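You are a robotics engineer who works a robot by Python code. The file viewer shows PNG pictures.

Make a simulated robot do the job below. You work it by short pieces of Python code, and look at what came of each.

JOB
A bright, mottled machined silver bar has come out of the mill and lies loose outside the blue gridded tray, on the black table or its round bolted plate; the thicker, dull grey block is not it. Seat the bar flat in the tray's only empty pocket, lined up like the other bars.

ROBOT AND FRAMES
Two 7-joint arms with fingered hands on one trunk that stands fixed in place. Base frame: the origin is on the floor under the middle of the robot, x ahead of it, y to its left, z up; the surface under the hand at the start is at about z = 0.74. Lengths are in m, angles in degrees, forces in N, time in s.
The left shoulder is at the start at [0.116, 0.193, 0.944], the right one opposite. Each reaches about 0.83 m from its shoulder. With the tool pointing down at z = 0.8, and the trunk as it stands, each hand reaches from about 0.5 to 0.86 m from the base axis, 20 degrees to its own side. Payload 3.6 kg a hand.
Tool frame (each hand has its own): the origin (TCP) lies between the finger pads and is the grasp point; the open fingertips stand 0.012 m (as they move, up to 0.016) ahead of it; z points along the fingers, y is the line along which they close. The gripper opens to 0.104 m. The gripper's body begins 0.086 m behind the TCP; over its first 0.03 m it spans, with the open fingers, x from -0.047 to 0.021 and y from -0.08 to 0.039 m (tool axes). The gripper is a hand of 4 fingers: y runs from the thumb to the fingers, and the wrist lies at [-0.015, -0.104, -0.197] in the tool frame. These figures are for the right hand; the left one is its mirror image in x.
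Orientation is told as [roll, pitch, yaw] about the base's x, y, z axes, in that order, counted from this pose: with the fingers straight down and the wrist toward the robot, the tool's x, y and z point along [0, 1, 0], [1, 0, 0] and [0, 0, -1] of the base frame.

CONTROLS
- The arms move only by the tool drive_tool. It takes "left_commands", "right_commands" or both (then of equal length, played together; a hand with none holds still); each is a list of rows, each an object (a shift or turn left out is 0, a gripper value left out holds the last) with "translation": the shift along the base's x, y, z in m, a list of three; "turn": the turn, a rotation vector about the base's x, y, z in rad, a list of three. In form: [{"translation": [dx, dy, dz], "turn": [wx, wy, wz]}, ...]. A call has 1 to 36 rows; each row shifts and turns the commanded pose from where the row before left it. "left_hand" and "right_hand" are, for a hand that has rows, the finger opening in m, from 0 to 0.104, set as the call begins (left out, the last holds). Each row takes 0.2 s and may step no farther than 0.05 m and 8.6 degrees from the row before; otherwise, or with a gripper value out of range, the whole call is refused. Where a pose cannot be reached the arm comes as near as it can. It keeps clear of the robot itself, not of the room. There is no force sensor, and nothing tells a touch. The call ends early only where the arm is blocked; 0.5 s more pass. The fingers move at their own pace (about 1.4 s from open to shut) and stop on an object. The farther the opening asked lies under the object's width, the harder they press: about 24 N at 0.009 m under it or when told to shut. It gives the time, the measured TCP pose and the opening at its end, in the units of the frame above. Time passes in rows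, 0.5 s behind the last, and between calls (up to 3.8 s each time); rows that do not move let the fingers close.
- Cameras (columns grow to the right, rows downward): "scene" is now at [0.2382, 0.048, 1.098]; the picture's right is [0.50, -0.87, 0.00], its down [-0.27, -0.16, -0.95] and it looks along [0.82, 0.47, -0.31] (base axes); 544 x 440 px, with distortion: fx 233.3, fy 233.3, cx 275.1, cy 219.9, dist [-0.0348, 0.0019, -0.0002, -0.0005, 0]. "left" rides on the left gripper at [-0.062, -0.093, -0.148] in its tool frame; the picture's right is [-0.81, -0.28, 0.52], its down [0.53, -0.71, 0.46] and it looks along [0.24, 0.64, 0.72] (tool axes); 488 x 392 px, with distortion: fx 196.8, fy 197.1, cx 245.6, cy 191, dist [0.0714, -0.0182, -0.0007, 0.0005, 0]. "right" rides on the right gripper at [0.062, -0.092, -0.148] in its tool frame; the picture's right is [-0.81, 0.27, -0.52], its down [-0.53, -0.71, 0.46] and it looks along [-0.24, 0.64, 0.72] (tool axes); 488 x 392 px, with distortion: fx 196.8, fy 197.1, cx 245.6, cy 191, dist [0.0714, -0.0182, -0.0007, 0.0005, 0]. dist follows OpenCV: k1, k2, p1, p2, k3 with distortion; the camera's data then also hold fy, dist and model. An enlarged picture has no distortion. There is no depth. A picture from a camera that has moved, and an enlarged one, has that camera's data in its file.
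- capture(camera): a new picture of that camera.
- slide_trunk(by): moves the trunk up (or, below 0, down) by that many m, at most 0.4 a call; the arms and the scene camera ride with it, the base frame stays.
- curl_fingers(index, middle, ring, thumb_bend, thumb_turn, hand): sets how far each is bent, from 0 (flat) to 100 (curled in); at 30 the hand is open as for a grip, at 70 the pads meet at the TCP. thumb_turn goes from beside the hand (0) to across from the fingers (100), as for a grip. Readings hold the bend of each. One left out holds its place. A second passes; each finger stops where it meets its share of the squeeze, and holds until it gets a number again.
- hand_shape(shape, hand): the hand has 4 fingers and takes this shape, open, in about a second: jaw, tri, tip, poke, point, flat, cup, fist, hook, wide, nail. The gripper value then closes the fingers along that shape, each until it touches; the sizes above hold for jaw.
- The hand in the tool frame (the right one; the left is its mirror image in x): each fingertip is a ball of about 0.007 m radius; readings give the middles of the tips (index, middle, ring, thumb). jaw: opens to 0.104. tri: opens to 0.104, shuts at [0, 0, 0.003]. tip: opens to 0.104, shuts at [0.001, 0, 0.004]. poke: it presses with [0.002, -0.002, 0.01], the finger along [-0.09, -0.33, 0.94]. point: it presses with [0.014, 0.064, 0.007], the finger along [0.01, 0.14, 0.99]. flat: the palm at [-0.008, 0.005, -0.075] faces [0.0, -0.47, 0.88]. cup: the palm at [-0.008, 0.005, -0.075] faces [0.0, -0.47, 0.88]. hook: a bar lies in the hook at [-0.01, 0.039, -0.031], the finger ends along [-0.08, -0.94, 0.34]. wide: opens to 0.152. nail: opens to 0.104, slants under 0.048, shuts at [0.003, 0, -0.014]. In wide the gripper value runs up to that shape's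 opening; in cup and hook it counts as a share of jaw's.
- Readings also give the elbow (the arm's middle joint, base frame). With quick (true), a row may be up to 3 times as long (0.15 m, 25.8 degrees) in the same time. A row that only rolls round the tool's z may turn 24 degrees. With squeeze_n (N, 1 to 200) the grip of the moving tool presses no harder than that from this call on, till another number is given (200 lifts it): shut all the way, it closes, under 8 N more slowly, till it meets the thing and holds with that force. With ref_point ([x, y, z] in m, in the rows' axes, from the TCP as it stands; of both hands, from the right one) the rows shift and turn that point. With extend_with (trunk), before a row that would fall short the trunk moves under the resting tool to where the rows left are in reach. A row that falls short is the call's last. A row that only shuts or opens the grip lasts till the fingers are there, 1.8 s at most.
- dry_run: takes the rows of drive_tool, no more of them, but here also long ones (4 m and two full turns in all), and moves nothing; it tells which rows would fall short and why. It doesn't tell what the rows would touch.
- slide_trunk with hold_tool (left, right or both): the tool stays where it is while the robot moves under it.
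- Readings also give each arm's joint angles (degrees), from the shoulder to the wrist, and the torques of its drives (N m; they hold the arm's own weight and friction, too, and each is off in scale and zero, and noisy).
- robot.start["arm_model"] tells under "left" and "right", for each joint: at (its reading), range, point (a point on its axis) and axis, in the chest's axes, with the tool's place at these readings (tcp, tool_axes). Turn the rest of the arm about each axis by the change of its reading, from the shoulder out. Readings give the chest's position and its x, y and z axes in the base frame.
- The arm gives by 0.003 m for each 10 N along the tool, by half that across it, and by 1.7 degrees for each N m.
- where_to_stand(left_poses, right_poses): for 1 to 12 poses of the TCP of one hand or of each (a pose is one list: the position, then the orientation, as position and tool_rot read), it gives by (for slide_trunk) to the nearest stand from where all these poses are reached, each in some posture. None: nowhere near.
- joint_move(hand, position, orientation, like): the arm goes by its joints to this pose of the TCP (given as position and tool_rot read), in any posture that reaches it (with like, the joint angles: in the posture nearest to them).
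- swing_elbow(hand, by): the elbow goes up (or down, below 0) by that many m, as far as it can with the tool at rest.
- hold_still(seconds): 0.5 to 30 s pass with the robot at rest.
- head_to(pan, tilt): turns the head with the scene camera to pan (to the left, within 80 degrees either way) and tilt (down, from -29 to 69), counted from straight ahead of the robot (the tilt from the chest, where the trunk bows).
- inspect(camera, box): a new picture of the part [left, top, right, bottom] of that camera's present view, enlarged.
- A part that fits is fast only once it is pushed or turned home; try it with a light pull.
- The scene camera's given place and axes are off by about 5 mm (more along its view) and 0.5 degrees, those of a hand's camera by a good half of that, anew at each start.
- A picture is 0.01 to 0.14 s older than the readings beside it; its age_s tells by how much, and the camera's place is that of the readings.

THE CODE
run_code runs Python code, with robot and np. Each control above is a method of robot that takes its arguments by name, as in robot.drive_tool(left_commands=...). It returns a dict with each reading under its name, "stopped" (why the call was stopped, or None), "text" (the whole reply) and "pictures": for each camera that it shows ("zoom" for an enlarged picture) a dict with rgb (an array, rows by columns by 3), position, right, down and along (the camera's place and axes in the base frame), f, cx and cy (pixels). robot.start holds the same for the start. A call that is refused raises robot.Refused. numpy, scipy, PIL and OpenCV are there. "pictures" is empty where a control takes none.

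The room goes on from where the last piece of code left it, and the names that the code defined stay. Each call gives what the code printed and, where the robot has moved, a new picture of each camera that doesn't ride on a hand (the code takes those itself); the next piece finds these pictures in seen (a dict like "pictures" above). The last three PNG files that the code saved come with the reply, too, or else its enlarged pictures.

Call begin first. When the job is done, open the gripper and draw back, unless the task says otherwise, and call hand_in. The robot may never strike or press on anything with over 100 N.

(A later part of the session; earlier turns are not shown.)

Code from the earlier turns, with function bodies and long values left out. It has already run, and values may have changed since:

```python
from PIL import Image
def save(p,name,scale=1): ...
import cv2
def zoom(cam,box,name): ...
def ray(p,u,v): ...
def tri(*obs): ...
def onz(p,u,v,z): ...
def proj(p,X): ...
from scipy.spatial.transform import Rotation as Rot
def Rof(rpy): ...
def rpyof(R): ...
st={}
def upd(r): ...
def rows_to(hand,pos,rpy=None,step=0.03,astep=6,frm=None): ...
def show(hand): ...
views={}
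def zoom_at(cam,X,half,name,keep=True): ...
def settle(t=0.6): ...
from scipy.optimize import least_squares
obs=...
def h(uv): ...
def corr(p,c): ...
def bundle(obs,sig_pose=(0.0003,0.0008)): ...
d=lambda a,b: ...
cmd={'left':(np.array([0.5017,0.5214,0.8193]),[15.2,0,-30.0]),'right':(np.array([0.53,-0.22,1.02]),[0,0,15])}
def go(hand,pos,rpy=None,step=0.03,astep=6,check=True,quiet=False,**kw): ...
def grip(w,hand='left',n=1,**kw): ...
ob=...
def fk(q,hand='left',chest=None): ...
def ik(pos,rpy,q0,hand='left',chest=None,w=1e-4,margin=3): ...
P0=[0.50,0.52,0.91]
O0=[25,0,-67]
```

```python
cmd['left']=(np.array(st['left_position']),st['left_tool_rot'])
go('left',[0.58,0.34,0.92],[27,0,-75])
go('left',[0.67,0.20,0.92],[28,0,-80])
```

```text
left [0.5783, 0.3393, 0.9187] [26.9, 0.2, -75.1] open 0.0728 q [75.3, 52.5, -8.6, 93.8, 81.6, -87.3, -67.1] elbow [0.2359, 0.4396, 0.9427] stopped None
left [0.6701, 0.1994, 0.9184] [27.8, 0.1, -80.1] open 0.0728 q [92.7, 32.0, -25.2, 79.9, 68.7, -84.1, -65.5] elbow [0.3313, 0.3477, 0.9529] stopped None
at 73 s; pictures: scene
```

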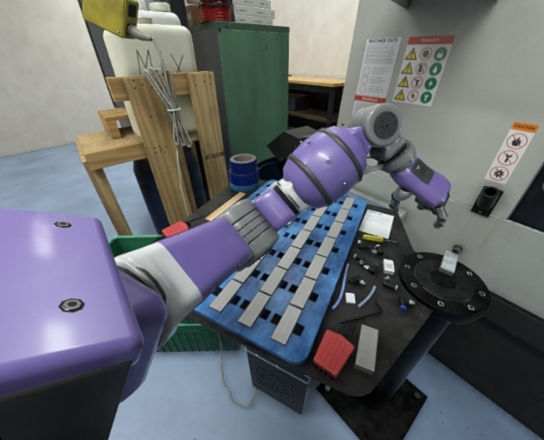

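```python
r=upd(robot.swing_elbow(hand='left',by=0.07));show('left')
r=upd(robot.slide_trunk(by=-0.09,hold_tool='left'));show('left');print(st['chest position'])
if st['left_elbow'][2]>0.92 and not r['stopped']:
    r=upd(robot.slide_trunk(by=-0.08,hold_tool='left'));show('left');print(st['chest position'])
show('right')
```

```text
left [0.6705, 0.1994, 0.9188] [28.0, -0.1, -79.9] open 0.0728 q [108.4, 45.9, -58.9, 80.1, 90.3, -64.2, -61.8] elbow [0.3163, 0.3984, 1.0211] stopped None
left [0.6703, 0.1996, 0.9183] [28.0, -0.1, -80.0] open 0.0728 q [121.6, 46.3, -56.4, 81.9, 92.4, -73.6, -56.6] elbow [0.3362, 0.402, 0.9701] stopped None
[0.0896, 0.0006, 0.9964]
left [0.6699, 0.1996, 0.9189] [28.0, -0.1, -80.0] open 0.0728 q [135.8, 44.4, -53.2, 80.0, 94.3, -84.0, -52.4] elbow [0.3661, 0.3942, 0.9221] stopped None
[0.1142, -0.0004, 0.9087]
right [0.5271, -0.2211, 1.0315] [-0.3, 0.4, 14.7] open 0.1036 q [152.3, 45.2, -46.7, 93.1, -94.7, 115.5, -148.6] elbow [0.344, -0.3986, 0.9927] stopped None
at 78 s; pictures: scene
```

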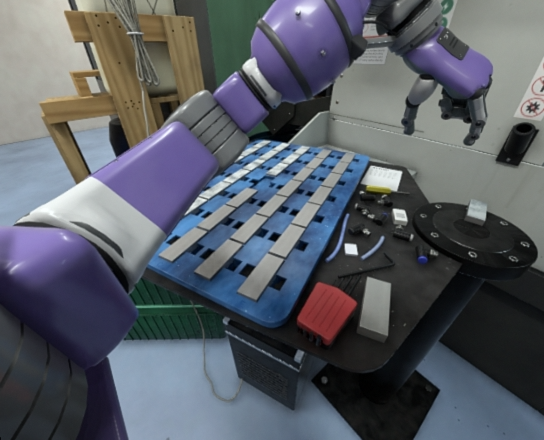

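```python
r=upd(robot.swing_elbow(hand='left',by=0.04));show('left')
cmd['left']=(np.array(st['left_position']),st['left_tool_rot'])
cmd['right']=(np.array(st['right_position']),st['right_tool_rot'])
r=go('left',[0.79,0.118,0.84],[28,0,-80],step=0.02);settle();show('left')
BAR=np.array([0.798,0.119,0.766])
zoom_at('left',BAR,60,'b4')
zoom_at('scene',BAR+[0,0,0.025],45,'s4')
```

```text
left [0.6684, 0.2006, 0.9189] [28.0, -0.1, -80.0] open 0.0728 q [147.6, 48.6, -73.8, 80.1, 105.8, -74.0, -54.2] elbow [0.3519, 0.4092, 0.9562] stopped None
left [0.7895, 0.1166, 0.8384] [27.9, -0.1, -80.0] open 0.0728 q [141.5, 22.1, -76.9, 44.2, 103.8, -65.9, -69.0] elbow [0.4252, 0.2821, 0.9431] stopped None
left [0.7896, 0.1164, 0.8384] [27.9, -0.1, -80.0] open 0.0728 q [141.5, 22.2, -77.0, 44.4, 103.7, -65.8, -68.9] elbow [0.4252, 0.2821, 0.9431] stopped None
at 82 s; pictures: scene, b4.png, s4.png
```

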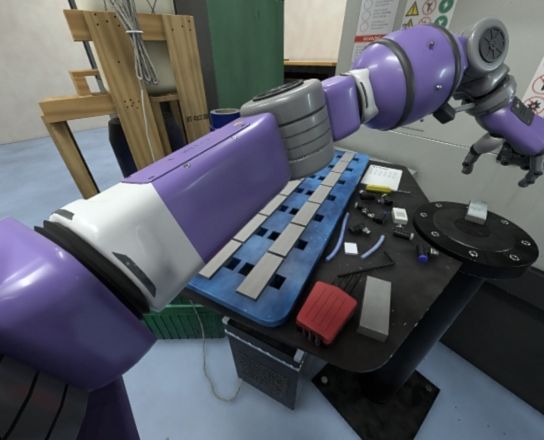

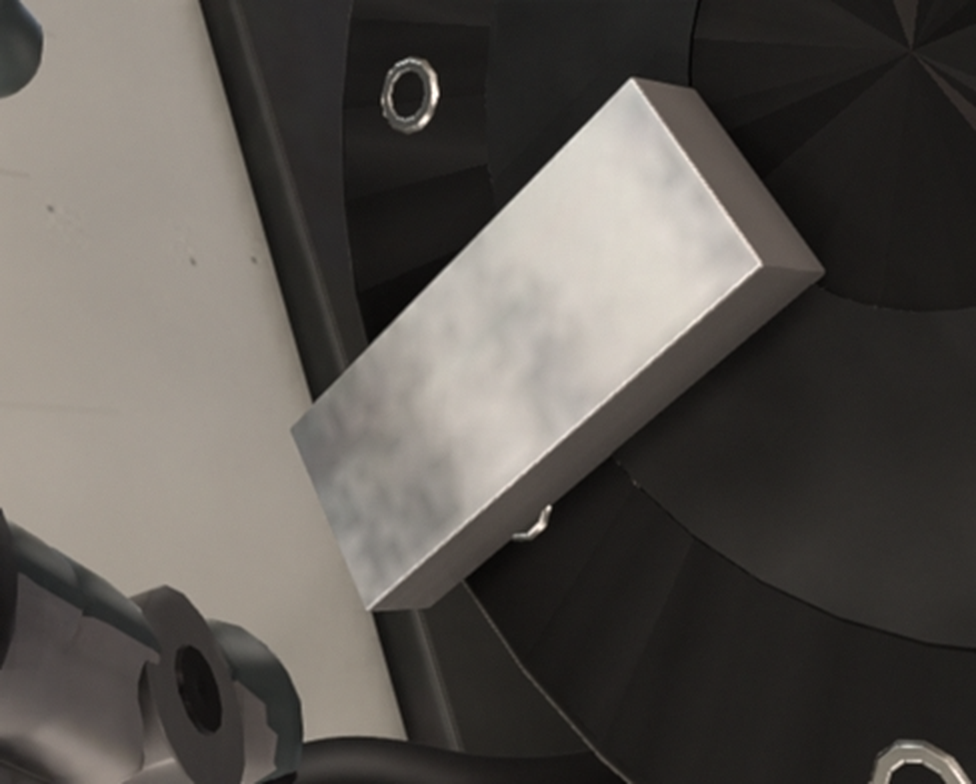

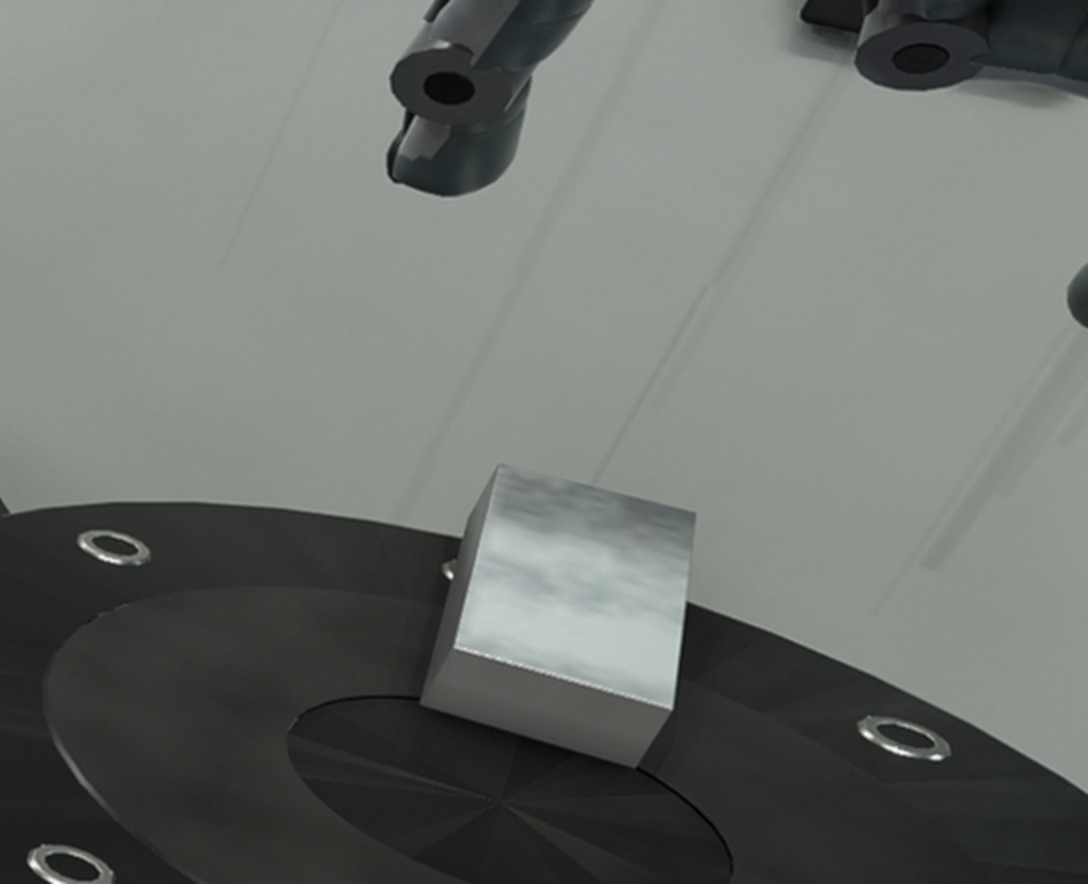

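```python
grip(0.06)
r=go('left',[0.798,0.120,0.805],[28,0,-80],step=0.015);settle();show('left')
zoom_at('left',BAR,70,'b5')
zoom_at('scene',BAR+[0,0,0.02],45,'s5')
```

```text
open 0.0566 bend [48.0, 93.0, 95.0, 48.0, 100.0] tips [[0.0002, 0.0348, 0.004], [0.0087, -0.0039, -0.0483], [0.0254, -0.0071, -0.0557], [-0.0002, -0.0348, 0.0033]]
left [0.797, 0.1176, 0.8026] [27.9, -0.1, -80.0] open 0.0611 q [137.7, 22.0, -76.2, 43.9, 102.7, -63.2, -70.9] elbow [0.4295, 0.2821, 0.9211] stopped None
left [0.7968, 0.1175, 0.8028] [27.9, -0.1, -80.0] open 0.0611 q [137.7, 22.0, -76.3, 43.9, 102.7, -63.2, -70.8] elbow [0.4295, 0.2821, 0.9211] stopped None
at 85 s; pictures: scene, b5.png, s5.png
```

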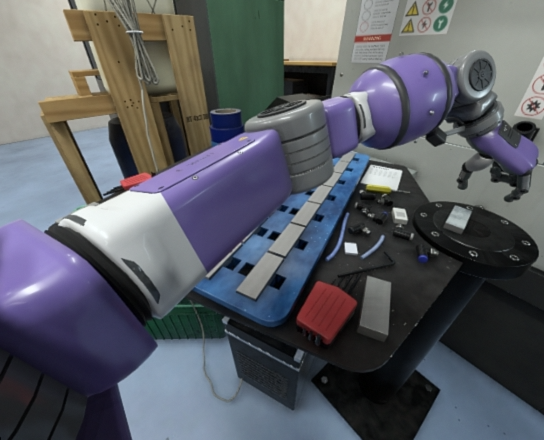

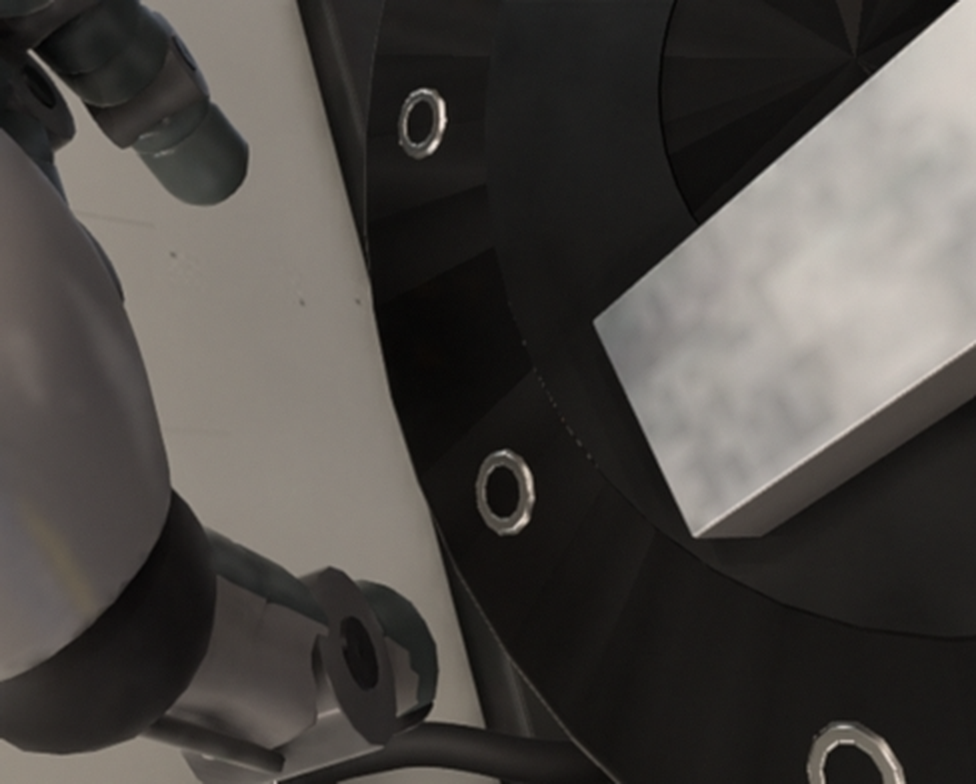

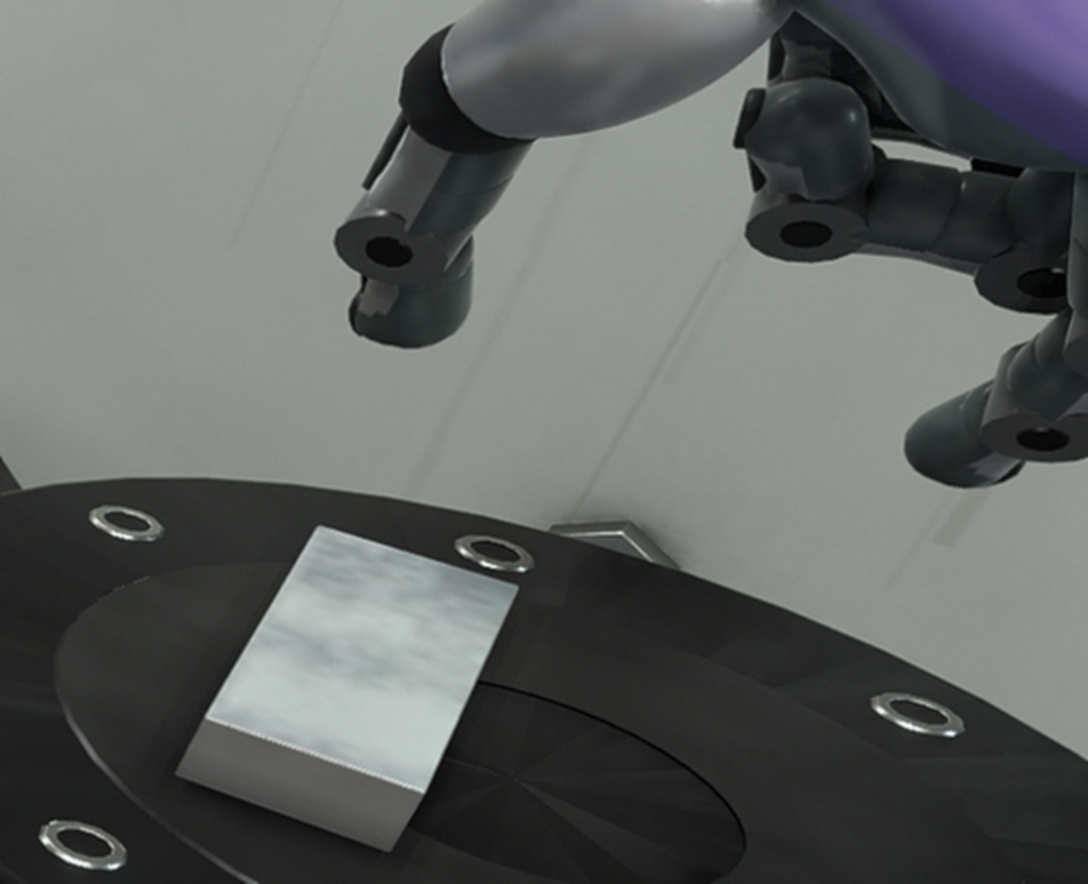

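```python
r=go('left',[0.77,0.125,0.845],[28,0,-80],step=0.015);settle();show('left')
BAR=np.array([0.738,0.133,0.766])
a=zoom_at('left',BAR,70,'b6')
settle(3)
b=zoom_at('left',BAR,70,'b7')
print(np.abs(a['rgb'].astype(float)-b['rgb']).mean())
zoom_at('scene',BAR,70,'s7')
```

```text
left [0.7692, 0.1241, 0.8441] [28.0, -0.1, -80.0] open 0.0611 q [140.8, 28.0, -76.9, 55.0, 102.3, -65.1, -63.7] elbow [0.4157, 0.3142, 0.9404] stopped None
left [0.7684, 0.1258, 0.8432] [27.9, -0.1, -80.0] open 0.0611 q [140.7, 28.0, -76.9, 54.9, 102.3, -65.1, -63.7] elbow [0.4157, 0.3142, 0.9404] stopped None
1.1043949342031896
at 90 s; pictures: scene, b6.png, b7.png, s7.png
```

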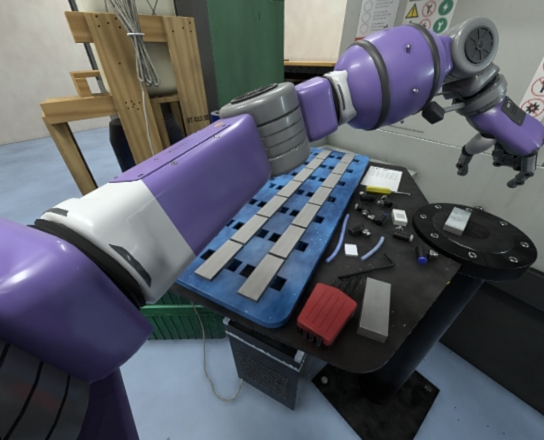

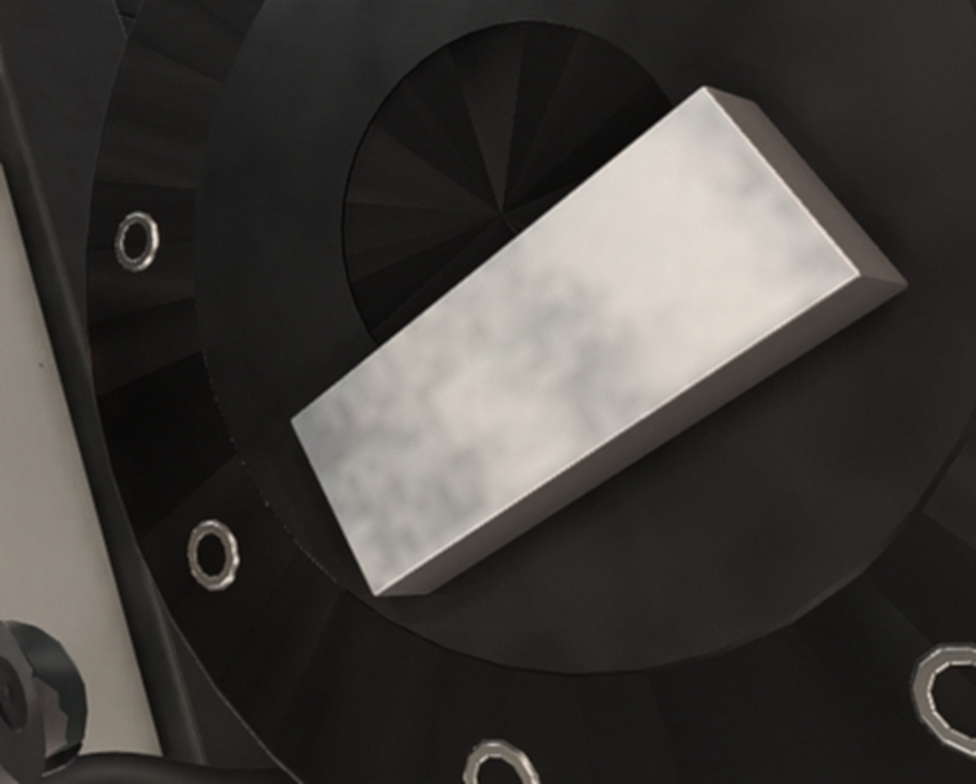

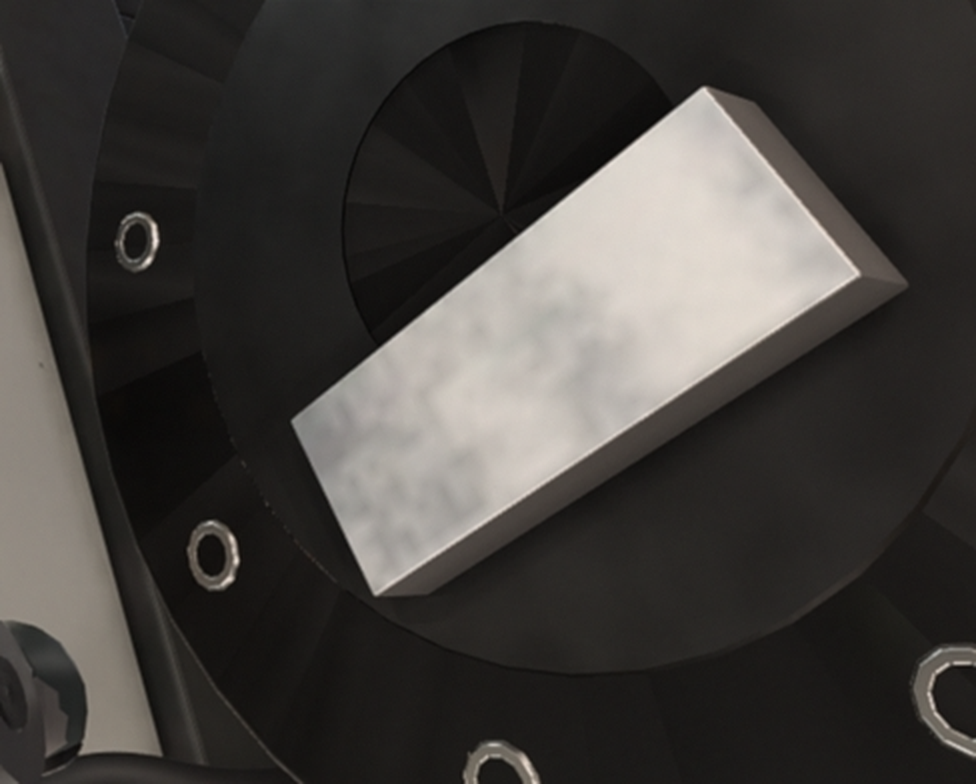

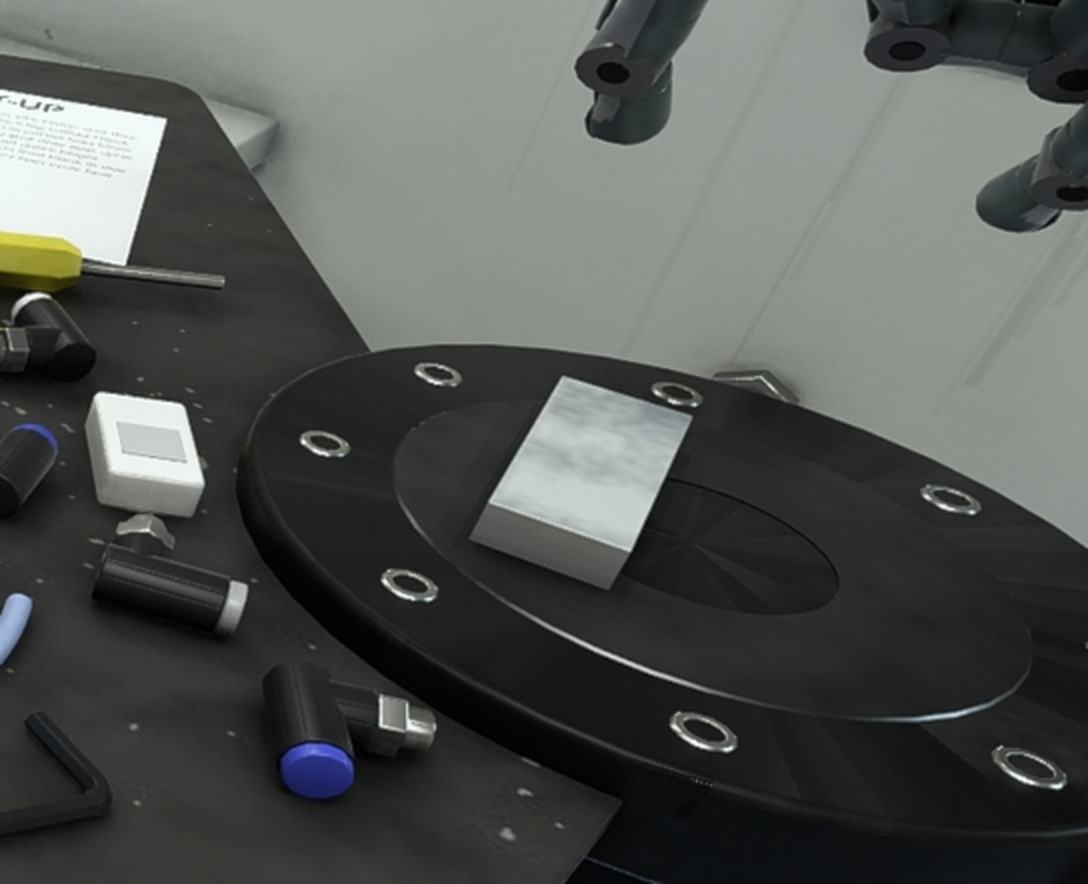

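```python
allobs=dict(obs)
for n,o in ob.items():
    if n!='ctr': allobs['o'+n]={k:v for k,v in o.items() if k!='b3'}
for n,uv in {'NR':(633,78),'NL':(762,264),'FL':(367,610),'FR':(290,430),'NLb':(825,270),'NRb':(693,88),'FLb':(425,607)}.items(): allobs['o'+n]['b4']=uv
allobs['ctr']={'b1':(726,199),'b2':(838,192),'b4':(912,50),'b5':(853,58),'b7':(501,212)}
allobs['bolta']={'b1':(457,254),'b2':(439,187),'b4':(410,95),'b5':(423,122),'b7':(137,241)}
allobs['boltb']={'b5':(506,492),'b7':(214,555)}
allobs['nFL']={'b5':(696,537),'b7':(376,597)}
allobs['nFR']={'b5':(593,321),'b7':(291,420)}
allobs['nFLb']={'b5':(757,536),'b7':(426,594)}
cL2,PA,_=bundle(allobs,sig_pose=(0.0007,0.0012))
for n in PA: print(n,PA[n])
d=lambda a,b:round(np.linalg.norm(PA[a]-PA[b]),4)
print('bar',d('oNR','oFR'),d('oNL','oFL'),d('oNR','oNL'),d('oFR','oFL'),d('oNL','oNLb'),'pocket',d('FR','NR'),d('FR','FL'))
```

```text
cost 48.909114703784894 105 c [-0.001   0.0031  0.0008  0.0029  0.0013  0.0035] sd [0.0018 0.0014 0.0019 0.003  0.003  0.0042] ptsd [0.0116 0.0042 0.0158]
[[ 0.0007 -0.0003  0.0001  0.0006  0.0008  0.0002]
 [-0.0008  0.      0.0003  0.0003 -0.0007  0.0004]
 [-0.0009  0.0005  0.0003 -0.0006 -0.0005 -0.0002]
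 [ 0.0011  0.0003 -0.0008 -0.0004  0.0007 -0.0001]
 [-0.0001 -0.0005  0.0002  0.0004 -0.0002 -0.    ]
 [-0.0002  0.0003 -0.0003 -0.0003 -0.0004  0.0003]
 [ 0.0002 -0.0005 -0.0003  0.0003  0.0002 -0.0002]
 [-0.0002  0.0003  0.0007 -0.0001 -0.0001 -0.0002]
 [ 0.0002  0.0001 -0.0001 -0.      0.0003  0.0002]]
FR [0.5843 0.5042 0.7664]
FL [0.5719 0.5335 0.7664]
NR [0.5077 0.4722 0.766 ]
NL [0.4955 0.5016 0.7659]
RSF [0.5636 0.4765 0.7666]
RSN [0.5417 0.4674 0.7664]
LSF [0.5378 0.5383 0.7663]
LSN [0.5159 0.5291 0.7663]
LiF [0.5446 0.5223 0.7665]
A [0.5207 0.4936 0.7583]
B [0.5071 0.4898 0.7582]
C [0.5925 0.5027 0.7667]
fbR [0.5882 0.5074 0.7708]
fbL [0.5772 0.535  0.7698]
nbR [0.5033 0.4714 0.7708]
nbL [0.4915 0.4988 0.7712]
oNR [0.7609 0.0943 0.7687]
oNL [0.7557 0.1234 0.7683]
oFL [0.8363 0.1385 0.768 ]
oFR [0.8417 0.1093 0.7685]
oNLb [0.7553 0.1236 0.7564]
oNRb [0.7606 0.0943 0.757 ]
oFLb [0.8368 0.1384 0.7559]
ctr [0.7334 0.1055 0.7559]
bolta [0.8066 0.067  0.7563]
boltb [0.8121 0.1307 0.7566]
nFL [0.7722 0.1517 0.768 ]
nFR [0.7746 0.122  0.7696]
nFLb [0.7672 0.1532 0.7633]
bar 0.0822 0.082 0.0296 0.0297 0.0119 pocket 0.083 0.0319
at 90 s; pictures: none, as the robot has not moved
```

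```python
cL=cL2
v=corr(views['b7'],cL)
C=np.array([onz(v,*h(uv),0.7684) for uv in [(705,86),(859,274),(376,597),(291,420)]]);print(C)
print([round(np.linalg.norm(C[i]-C[(i+1)%4]),4) for i in range(4)])
BC=C.mean(0);ax=C[2]+C[3]-C[0]-C[1];BY=np.degrees(np.arctan2(ax[1],ax[0]));print(BC,BY)
for roll in (0,5,10,15,20):
    q,e,pts=ik(np.array([BC[0],BC[1],0.767]),[roll,0,BY-90],st['left_joint angles']);print(roll,q.round(0),round(e,4),pts[3])
```

```text
[[0.6944 0.1132 0.7684]
 [0.6911 0.1429 0.7684]
 [0.7721 0.1525 0.7684]
 [0.7757 0.1222 0.7684]]
[np.float64(0.0299), np.float64(0.0816), np.float64(0.0306), np.float64(0.0819)]
[0.7333 0.1327 0.7684] 6.567033686080946
0 [138.   9. -73.  11. 109. -90. -79.] 0.0015 [0.4405 0.2165 0.932 ]
5 [136.  18. -75.  30. 111. -84. -73.] 0.0 [0.4345 0.2629 0.9196]
10 [135.  25. -76.  44. 110. -77. -68.] 0.0 [0.4246 0.2984 0.9123]
15 [134.  30. -77.  54. 108. -71. -66.] 0.0 [0.4152 0.3221 0.9079]
20 [133.  33. -77.  63. 106. -66. -64.] 0.0 [0.4062 0.3406 0.9043]
at 90 s; pictures: none, as the robot has not moved
```

```python
def servo(pos,rpy,hand='left',tol=0.0005,it=3,**kw):
    pos=np.array(pos,float)
    for i in range(it+1):
        dp=pos-np.array(st[hand+'_position']);rv=Rot.from_matrix(Rof(rpy)@Rof(st[hand+'_tool_rot']).T).as_rotvec()
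        if i>0 and np.linalg.norm(dp)<tol and np.degrees(np.linalg.norm(rv))<0.25: break
        if i==it: break
        cp,cr=cmd[hand]
        r=go(hand,cp+dp,rpyof(Rot.from_rotvec(rv).as_matrix()@Rof(cr)),quiet=True,**kw)
        if r is None or r['stopped']: break
        settle(0.5)
    show(hand)
G=[10,0,BY-90]
servo([BC[0],BC[1],0.80],G,step=0.015,astep=4)
zoom_at('left',BC,70,'b8')
zoom_at('scene',BC+[0,0,0.015],45,'s8')
```

```text
left [0.7325, 0.132, 0.8004] [10.1, -0.2, -83.0] open 0.0611 q [137.9, 23.6, -74.4, 41.9, 109.6, -80.3, -67.6] elbow [0.4271, 0.2922, 0.9294] stopped None
at 94 s; pictures: scene, b8.png, s8.png
```

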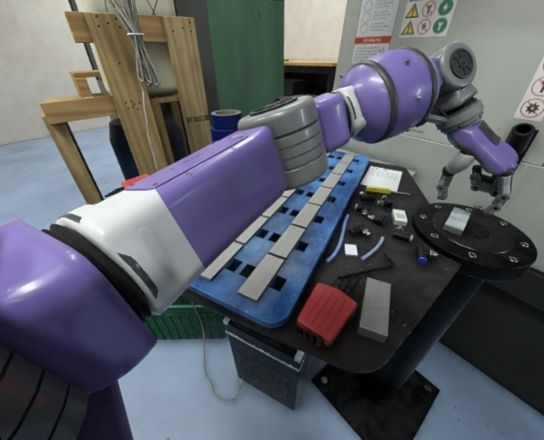

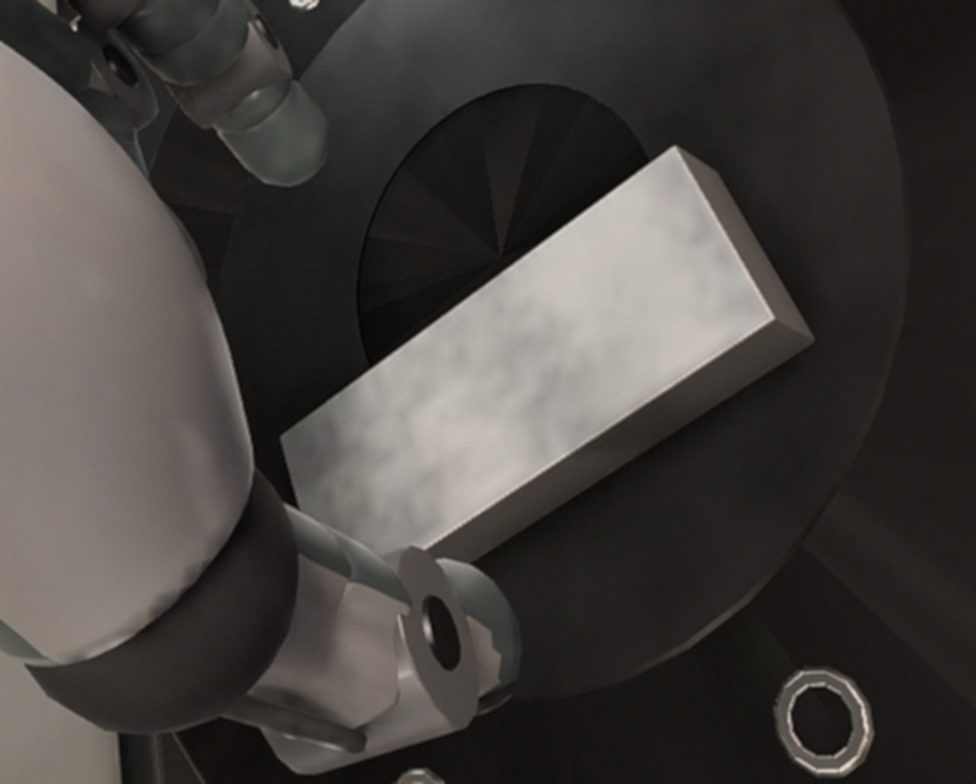

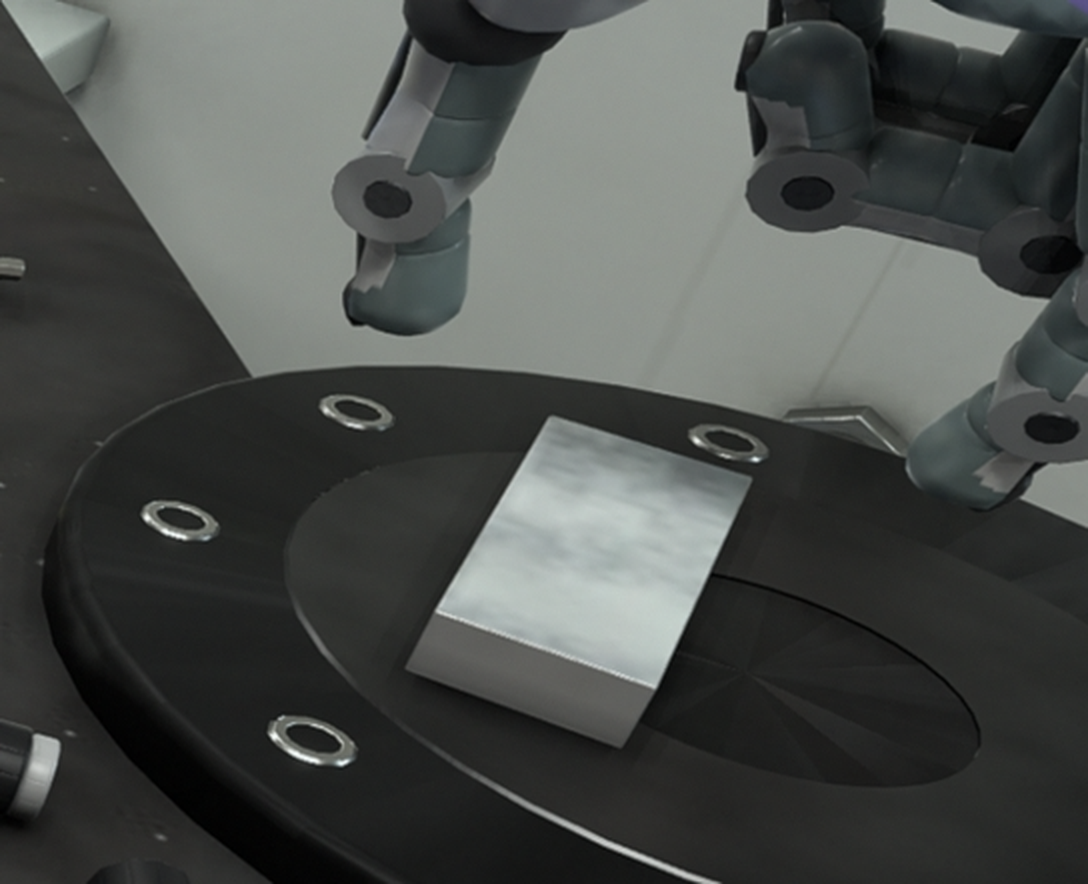

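```python
v=corr(views['b8'],cL)
pts8={'NR':(676,146),'NL':(774,318),'FR':(280,438),'NLb':(815,340)}
pts7={'NR':(705,86),'NL':(859,274),'FR':(291,420),'NLb':(908,285)}
for n in pts8: print(n,onz(v,*h(pts8[n]),0.7565 if n=='NLb' else 0.7684),tri((v,*h(pts8[n])),(corr(views['b7'],cL),*h(pts7[n]))))
print(onz(v,*h((499,255)),0.7559))
grip(0.05)
servo([BC[0],BC[1],0.774],G,step=0.007,astep=4,it=2)
print(st['left_fingertips'])
zoom_at('left',BC,70,'b9')
zoom_at('scene',BC+[0,0,0.005],45,'s9')
```

```text
NR [0.6949 0.1132 0.7684] (array([0.6947, 0.1131, 0.7682]), [0.0003, 0.0003])
NL [0.6915 0.1429 0.7684] (array([0.6913, 0.1428, 0.7683]), [0.0002, 0.0002])
FR [0.7767 0.1223 0.7684] (array([0.7771, 0.1218, 0.7673]), [0.0004, 0.0004])
NLb [0.6914 0.143  0.7565] (array([0.6912, 0.143 , 0.7565]), [0.0002, 0.0002])
[0.7343 0.1059 0.7559]
open 0.0505 bend [50.0, 93.0, 95.0, 50.0, 100.0] tips [[-0.0002, 0.0323, 0.0037], [0.0094, -0.0042, -0.0469], [0.0247, -0.0074, -0.0563], [-0.0001, -0.033, 0.0027]]
left [0.7317, 0.1315, 0.7721] [9.9, 0.1, -83.6] open 0.0505 q [135.0, 24.0, -74.1, 43.1, 108.7, -78.8, -68.5] elbow [0.4227, 0.2939, 0.9152] stopped None
[[-0.0002, 0.0323, 0.0037], [0.0094, -0.0042, -0.0469], [0.0247, -0.0074, -0.0563], [-0.0001, -0.033, 0.0027]]
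at 98 s; pictures: scene, b9.png, s9.png
```

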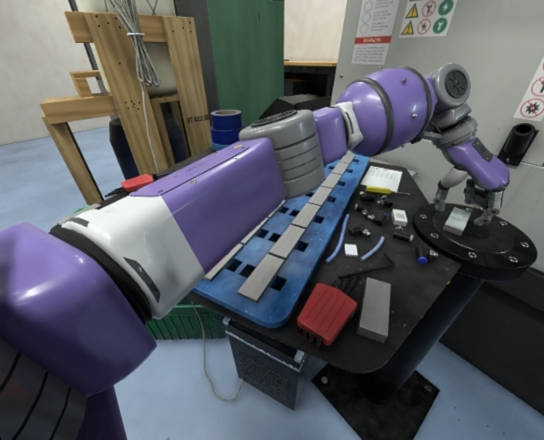

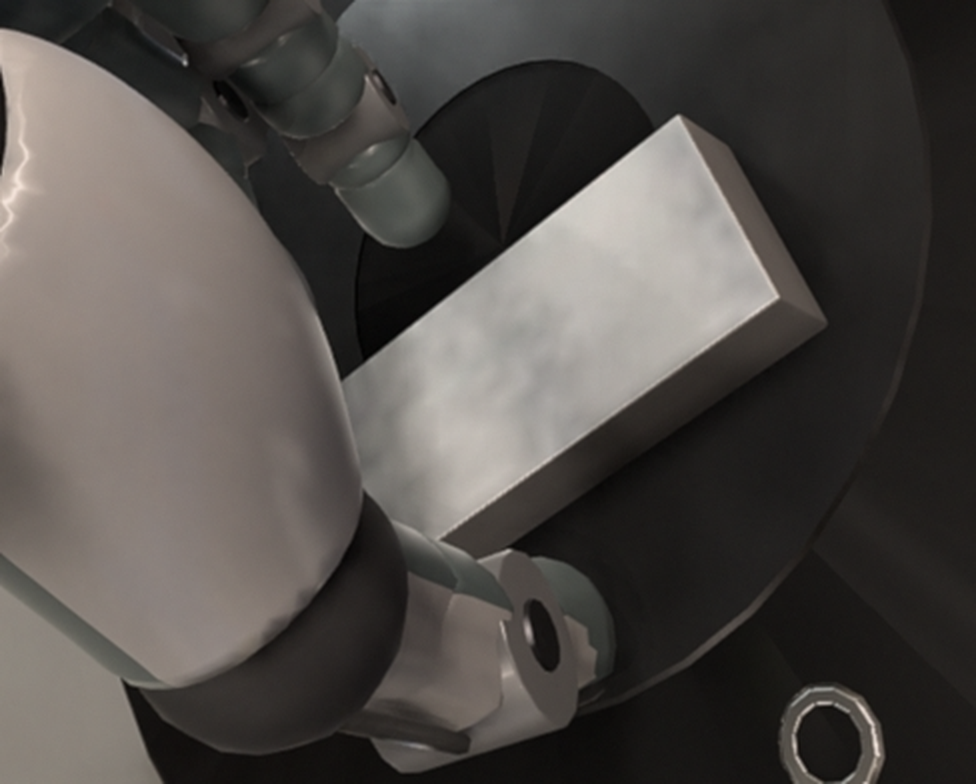

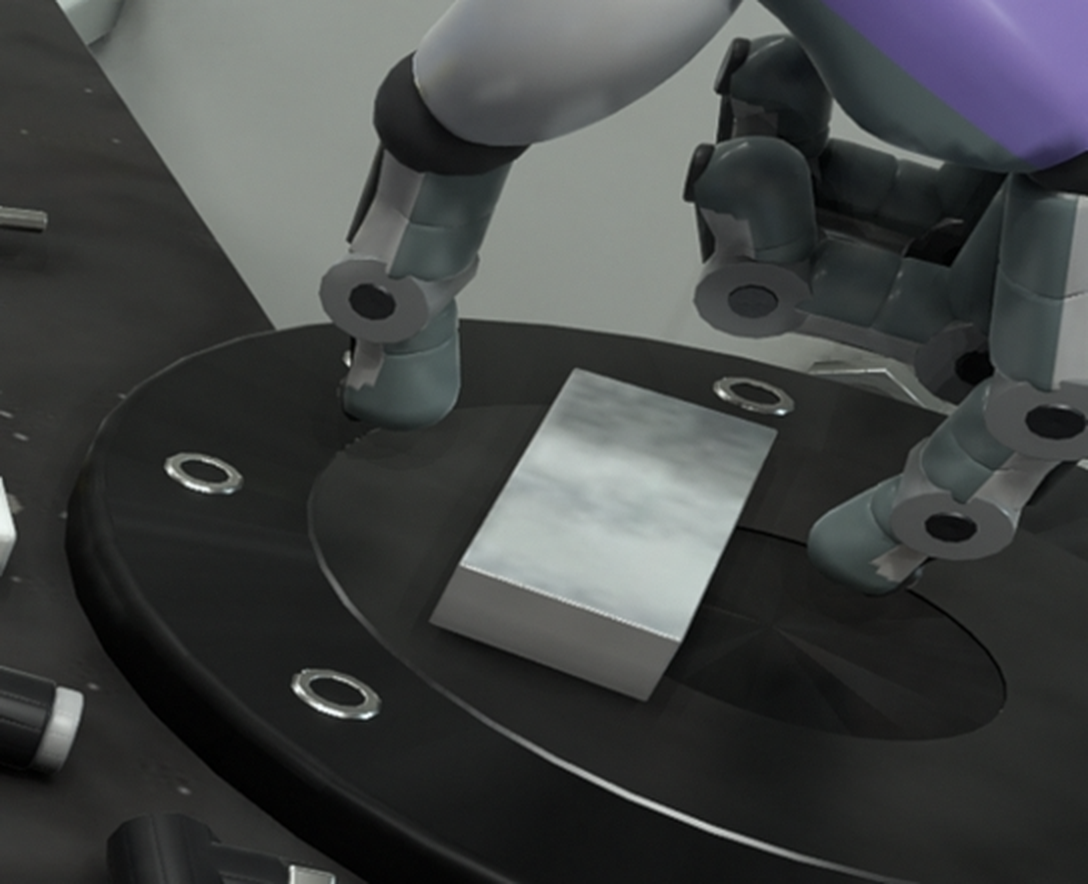

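```python
from PIL import ImageDraw
L_,W_,H_=0.0817,0.0298,0.012
def boxpts(L=L_,W=W_,H=H_):
    return {'NR':(-L/2,-W/2,0),'NL':(-L/2,W/2,0),'FL':(L/2,W/2,0),'FR':(L/2,-W/2,0),'NRb':(-L/2,-W/2,-H),'NLb':(-L/2,W/2,-H),'FLb':(L/2,W/2,-H),'FRb':(L/2,-W/2,-H)}
BP={k:np.array(v) for k,v in boxpts().items()}
def tool2w(view,p): return np.array(view['tool'][0])+Rof(view['tool'][1])@np.array(p)
def overlay(view,cam,name,boxes=(),balls=()):
    im=Image.fromarray(view['rgb']);im=im.resize((im.width*2,im.height*2),Image.LANCZOS);D=ImageDraw.Draw(im)
    for P,col in boxes:
        U=(proj(cam,np.array(P))+0.25)*2
        for i in range(len(U)): D.line([tuple(U[i]),tuple(U[(i+1)%len(U)])],fill=col,width=1)
    for X,r in balls:
        U=(proj(cam,X)[0]+0.25)*2;rr=2*cam['f']*r/((X-cam['position'])@cam['along'])
        D.ellipse([U[0]-rr,U[1]-rr,U[0]+rr,U[1]+rr],outline='red')
    im.save(name)
v=corr(views['b9'],cL)
for n,uv in {'NR':(681,115),'NL':(779,296),'NLb':(828,323),'NRb':(728,148)}.items(): print(n,onz(v,*h(uv),0.7564 if 'b' in n else 0.7684))
print(cmd['left'])
tips=[tool2w(views['b9'],st['left_fingertips'][i]) for i in (0,3)];print(tips)
overlay(views['b9'],v,'ov.png',[(C,'lime')],[(t,0.007) for t in tips])
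```

```text
NR [0.6956 0.1127 0.7684]
NL [0.6923 0.1422 0.7684]
NLb [0.6923 0.1423 0.7564]
NRb [0.6958 0.1128 0.7564]
(array([0.7319, 0.133 , 0.7765]), [np.float64(9.999576373242135), np.float64(0.29481682166348333), np.float64(-83.29747338935975)])
[array([0.7357, 0.0995, 0.7684]), array([0.7284, 0.1643, 0.7695])]
at 98 s; pictures: ov.png
```

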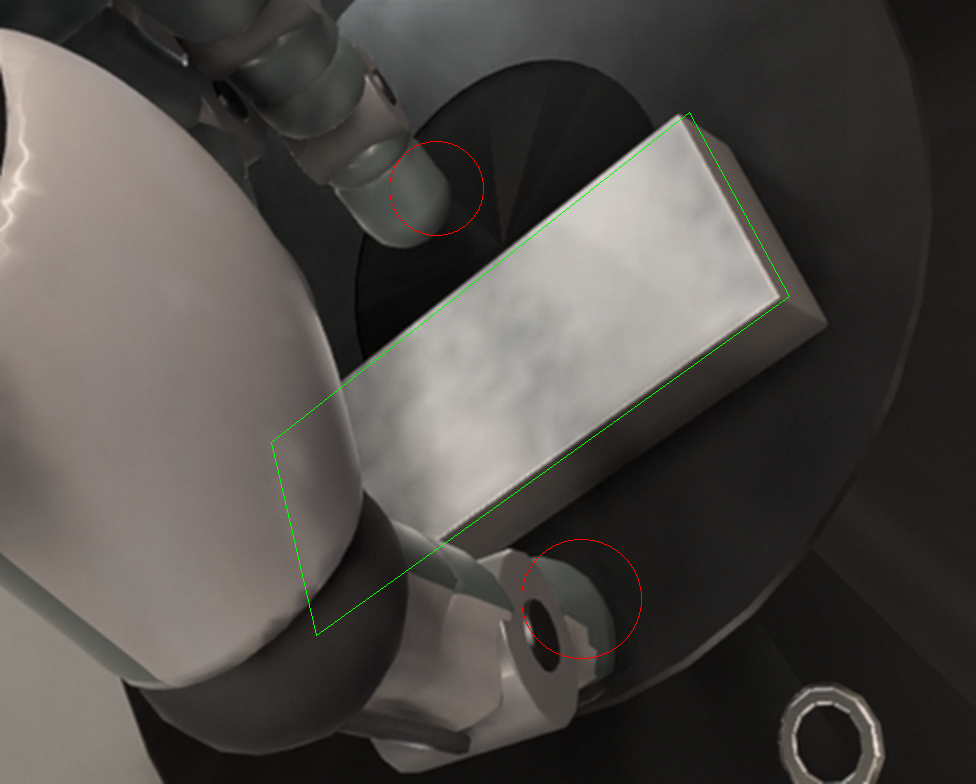

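```python
def fitcam(view,pairs,sp=0.006,sr=0.01):
    def f(c):
        q=corr(view,c);return np.concatenate([c[:3]/sp,c[3:]/sr]+[(proj(q,X)[0]-h(uv))/1.0 for X,uv in pairs])
    s=least_squares(f,np.zeros(6),x_scale=0.001);print('camfit',s.x,np.abs(s.fun[6:]).max());return corr(view,s.x),s.x
dz=np.array([0,0,0.012])
pairs=[(C[0],(679,641)),(C[1],(462,567)),(C[2],(576,368)),(C[3],(777,432)),(C[0]-dz,(645,702)),(C[1]-dz,(429,622)),(PA['boltb']+[0.001,0,0],(754,396))]
sv,cs=fitcam(views['s9'],pairs)
overlay(views['s9'],sv,'ov.png',[(C,'lime')],[(t,0.007) for t in tips])
```

```text
camfit [-0.0093 -0.005   0.0037 -0.0021 -0.0051  0.0019] 1.6565632217261737
at 98 s; pictures: ov.png
```

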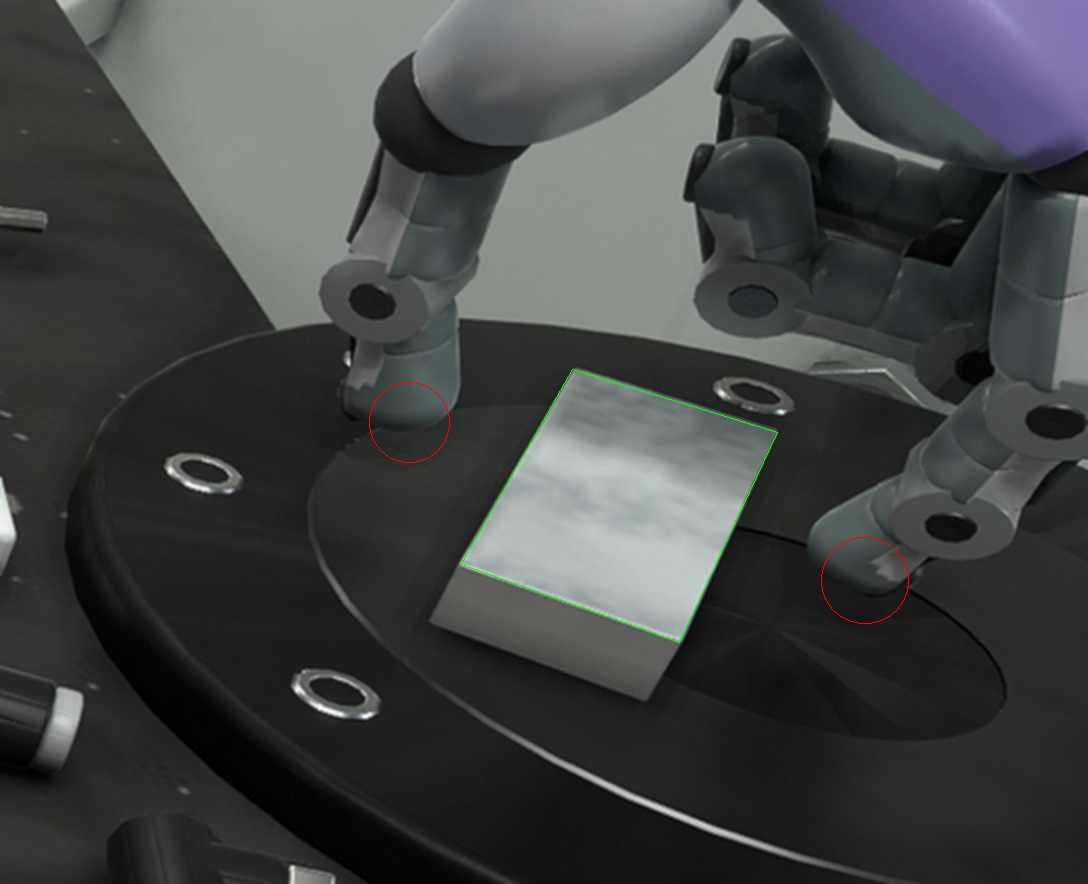

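```python
from scipy import ndimage as ndi
def gray(view): return cv2.GaussianBlur(view['rgb'].astype(np.float32),(0,0),0.8)
def edgefit(view,cam,segs,pose0,dof=(1,1,1,1,1,1),rng=(8,4,2.5),sig=(0.01,0.01,0.01,0.1,0.1,0.1),minc=4,verbose=True):
    # pose = (t,R); segs: list of (A,B,s0,s1) in object frame
    img=gray(view);t0,Rr=pose0;dof=np.array(dof,bool);sig=np.array(sig)
    def pose(x):
        y=np.zeros(6);y[dof]=x;return t0+y[:3],Rot.from_rotvec(y[3:]).as_matrix()@Rr
    x=np.zeros(dof.sum());Hh,Ww=img.shape[:2]
    for k in rng:
        t,R=pose(x);Ps=[];Ns=[];Us=[]
        for A,B_,s0,s1 in segs:
            A=np.array(A);B_=np.array(B_)
            ua,ub=proj(cam,np.array([t+R@A,t+R@B_]));dl=ub-ua;ln=np.linalg.norm(dl);n=np.array([-dl[1],dl[0]])/ln;e=dl/ln
            for s_ in np.linspace(s0,s1,max(3,int(ln*(s1-s0)/4))):
                P_=A+s_*(B_-A);u=proj(cam,t+R@P_)[0]
                if not(k+3<u[0]<Ww-k-3 and k+3<u[1]<Hh-k-3): continue
                o=np.arange(-k-1,k+1.01,0.25)
                pr=np.mean([[ndi.map_coordinates(img[...,c],[u[1]+o*n[1]+j*e[1],u[0]+o*n[0]+j*e[0]],order=1) for c in range(3)] for j in(-1.5,0,1.5)],0)
                g=np.linalg.norm(pr[:,8:]-pr[:,:-8],axis=0);oo=o[4:-4];i=np.argmax(g)
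                if g[i]<minc or i==0 or i==len(g)-1: continue
                w=np.clip(g-0.7*g[i],0,None)*(np.abs(oo-oo[i])<1.6)
                Ps.append(P_);Ns.append(n);Us.append(u+n*(w@oo/w.sum()))
        Ps,Ns,Us=map(np.array,(Ps,Ns,Us))
        def f(x):
            t,R=pose(x);return np.concatenate([np.sum((proj(cam,t+Ps@R.T)-Us)*Ns,1)/0.5,x/sig[dof]])
        s=least_squares(f,x,loss='cauchy',x_scale=sig[dof]);x=s.x
    if verbose: print('  n',len(Ps),'medres px',round(np.median(np.abs(s.fun[:len(Ps)]))*0.5,2))
    return pose(x)
def Rz(d): return Rot.from_euler('z',d,degrees=True).as_matrix()
barsegs=[(BP['NR'],BP['FR'],0.03,0.6),(BP['NL'],BP['FL'],0.03,0.5),(BP['NR'],BP['NL'],0.08,0.92),(BP['NLb'],BP['FLb'],0.03,0.45),(BP['NRb'],BP['NLb'],0.08,0.92),(BP['NL'],BP['NLb'],0.15,0.85)]
def bar_in_tool(view,pose,dof=(1,1,1,0,0,1),segs=None,rng=(8,4,2.5)):
    t,R=edgefit(view,corr(view,cL),segs or barsegs,pose,dof,rng=rng)
    Rt=Rof(view['tool'][1]);pt=np.array(view['tool'][0])
    print('  bar w',t,Rot.from_matrix(R).as_euler('xyz',degrees=True).round(2),' tcp-bar',R.T@(pt-t)*1000)
    return t,R
bp=bar_in_tool(views['b9'],(BC+[0.001,-0.0005,0],Rz(BY)))
def nudge(d,turn=(0,0,0),n=1,hand='left',wait=0.5,**kw):
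    cp,cr=cmd[hand];rv=np.radians(turn)
    r=upd(robot.drive_tool(**{hand+'_commands':[{'translation':(np.array(d)/n).tolist(),'turn':(rv/n).tolist()}]*n},**kw))
    cmd[hand]=(cp+np.array(d),list(rpyof(Rot.from_rotvec(rv).as_matrix()@Rof(cr))))
    if r['stopped']: print('STOPPED',r['stopped'])
    if wait: settle(wait)
    print('cmd',cmd[hand][0],'meas',st[hand+'_position'],st[hand+'_tool_rot'],'tq',st[hand+'_joint torques'][:6],'tips',st[hand+'_fingertips'][0],st[hand+'_fingertips'][3])
for i in range(3):
    nudge([0,-0.0005,-0.002])
    v=zoom_at('left',BC,70,'b10');bp=bar_in_tool(v,bp)
zoom_at('scene',BC+[0,0,0.005],45,'s10')
```

```text
n 147 medres px 0.07
  bar w [0.7336 0.1336 0.7712] [0.   0.   6.44]  tcp-bar [-2.08   -1.8812  0.8649]
cmd [0.7319 0.1325 0.7745] meas [0.7315, 0.131, 0.7722] [9.9, 0.1, -83.6] tq [19.16, -0.05, 6.17, 0.95, 0.49, 0.34] tips [-0.0002, 0.0323, 0.0037] [-0.0001, -0.033, 0.0027]
  n 147 medres px 0.08
  bar w [0.7333 0.1342 0.7717] [0.   0.   6.42]  tcp-bar [-2.1543 -2.9598  0.5081]
cmd [0.7319 0.132  0.7725] meas [0.7341, 0.1317, 0.7694] [9.9, 0.1, -83.6] tq [18.87, 0.24, 6.14, 1.02, 0.48, 0.34] tips [-0.0002, 0.0323, 0.0037] [-0.0001, -0.033, 0.0027]
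  n 151 medres px 0.11
  bar w [0.7337 0.1333 0.7724] [0.   0.   6.49]  tcp-bar [ 0.1719 -1.5858 -2.9657]
cmd [0.7319 0.1315 0.7705] meas [0.7335, 0.1321, 0.7674] [9.9, 0.1, -83.6] tq [18.77, 0.52, 6.18, 0.94, 0.48, 0.33] tips [-0.0002, 0.0323, 0.0037] [-0.0001, -0.033, 0.0027]
  n 152 medres px 0.1
  bar w [0.7332 0.1328 0.7721] [0.   0.   6.55]  tcp-bar [ 0.1982 -0.7577 -4.7042]
at 101 s; pictures: scene, b10.png, s10.png
```

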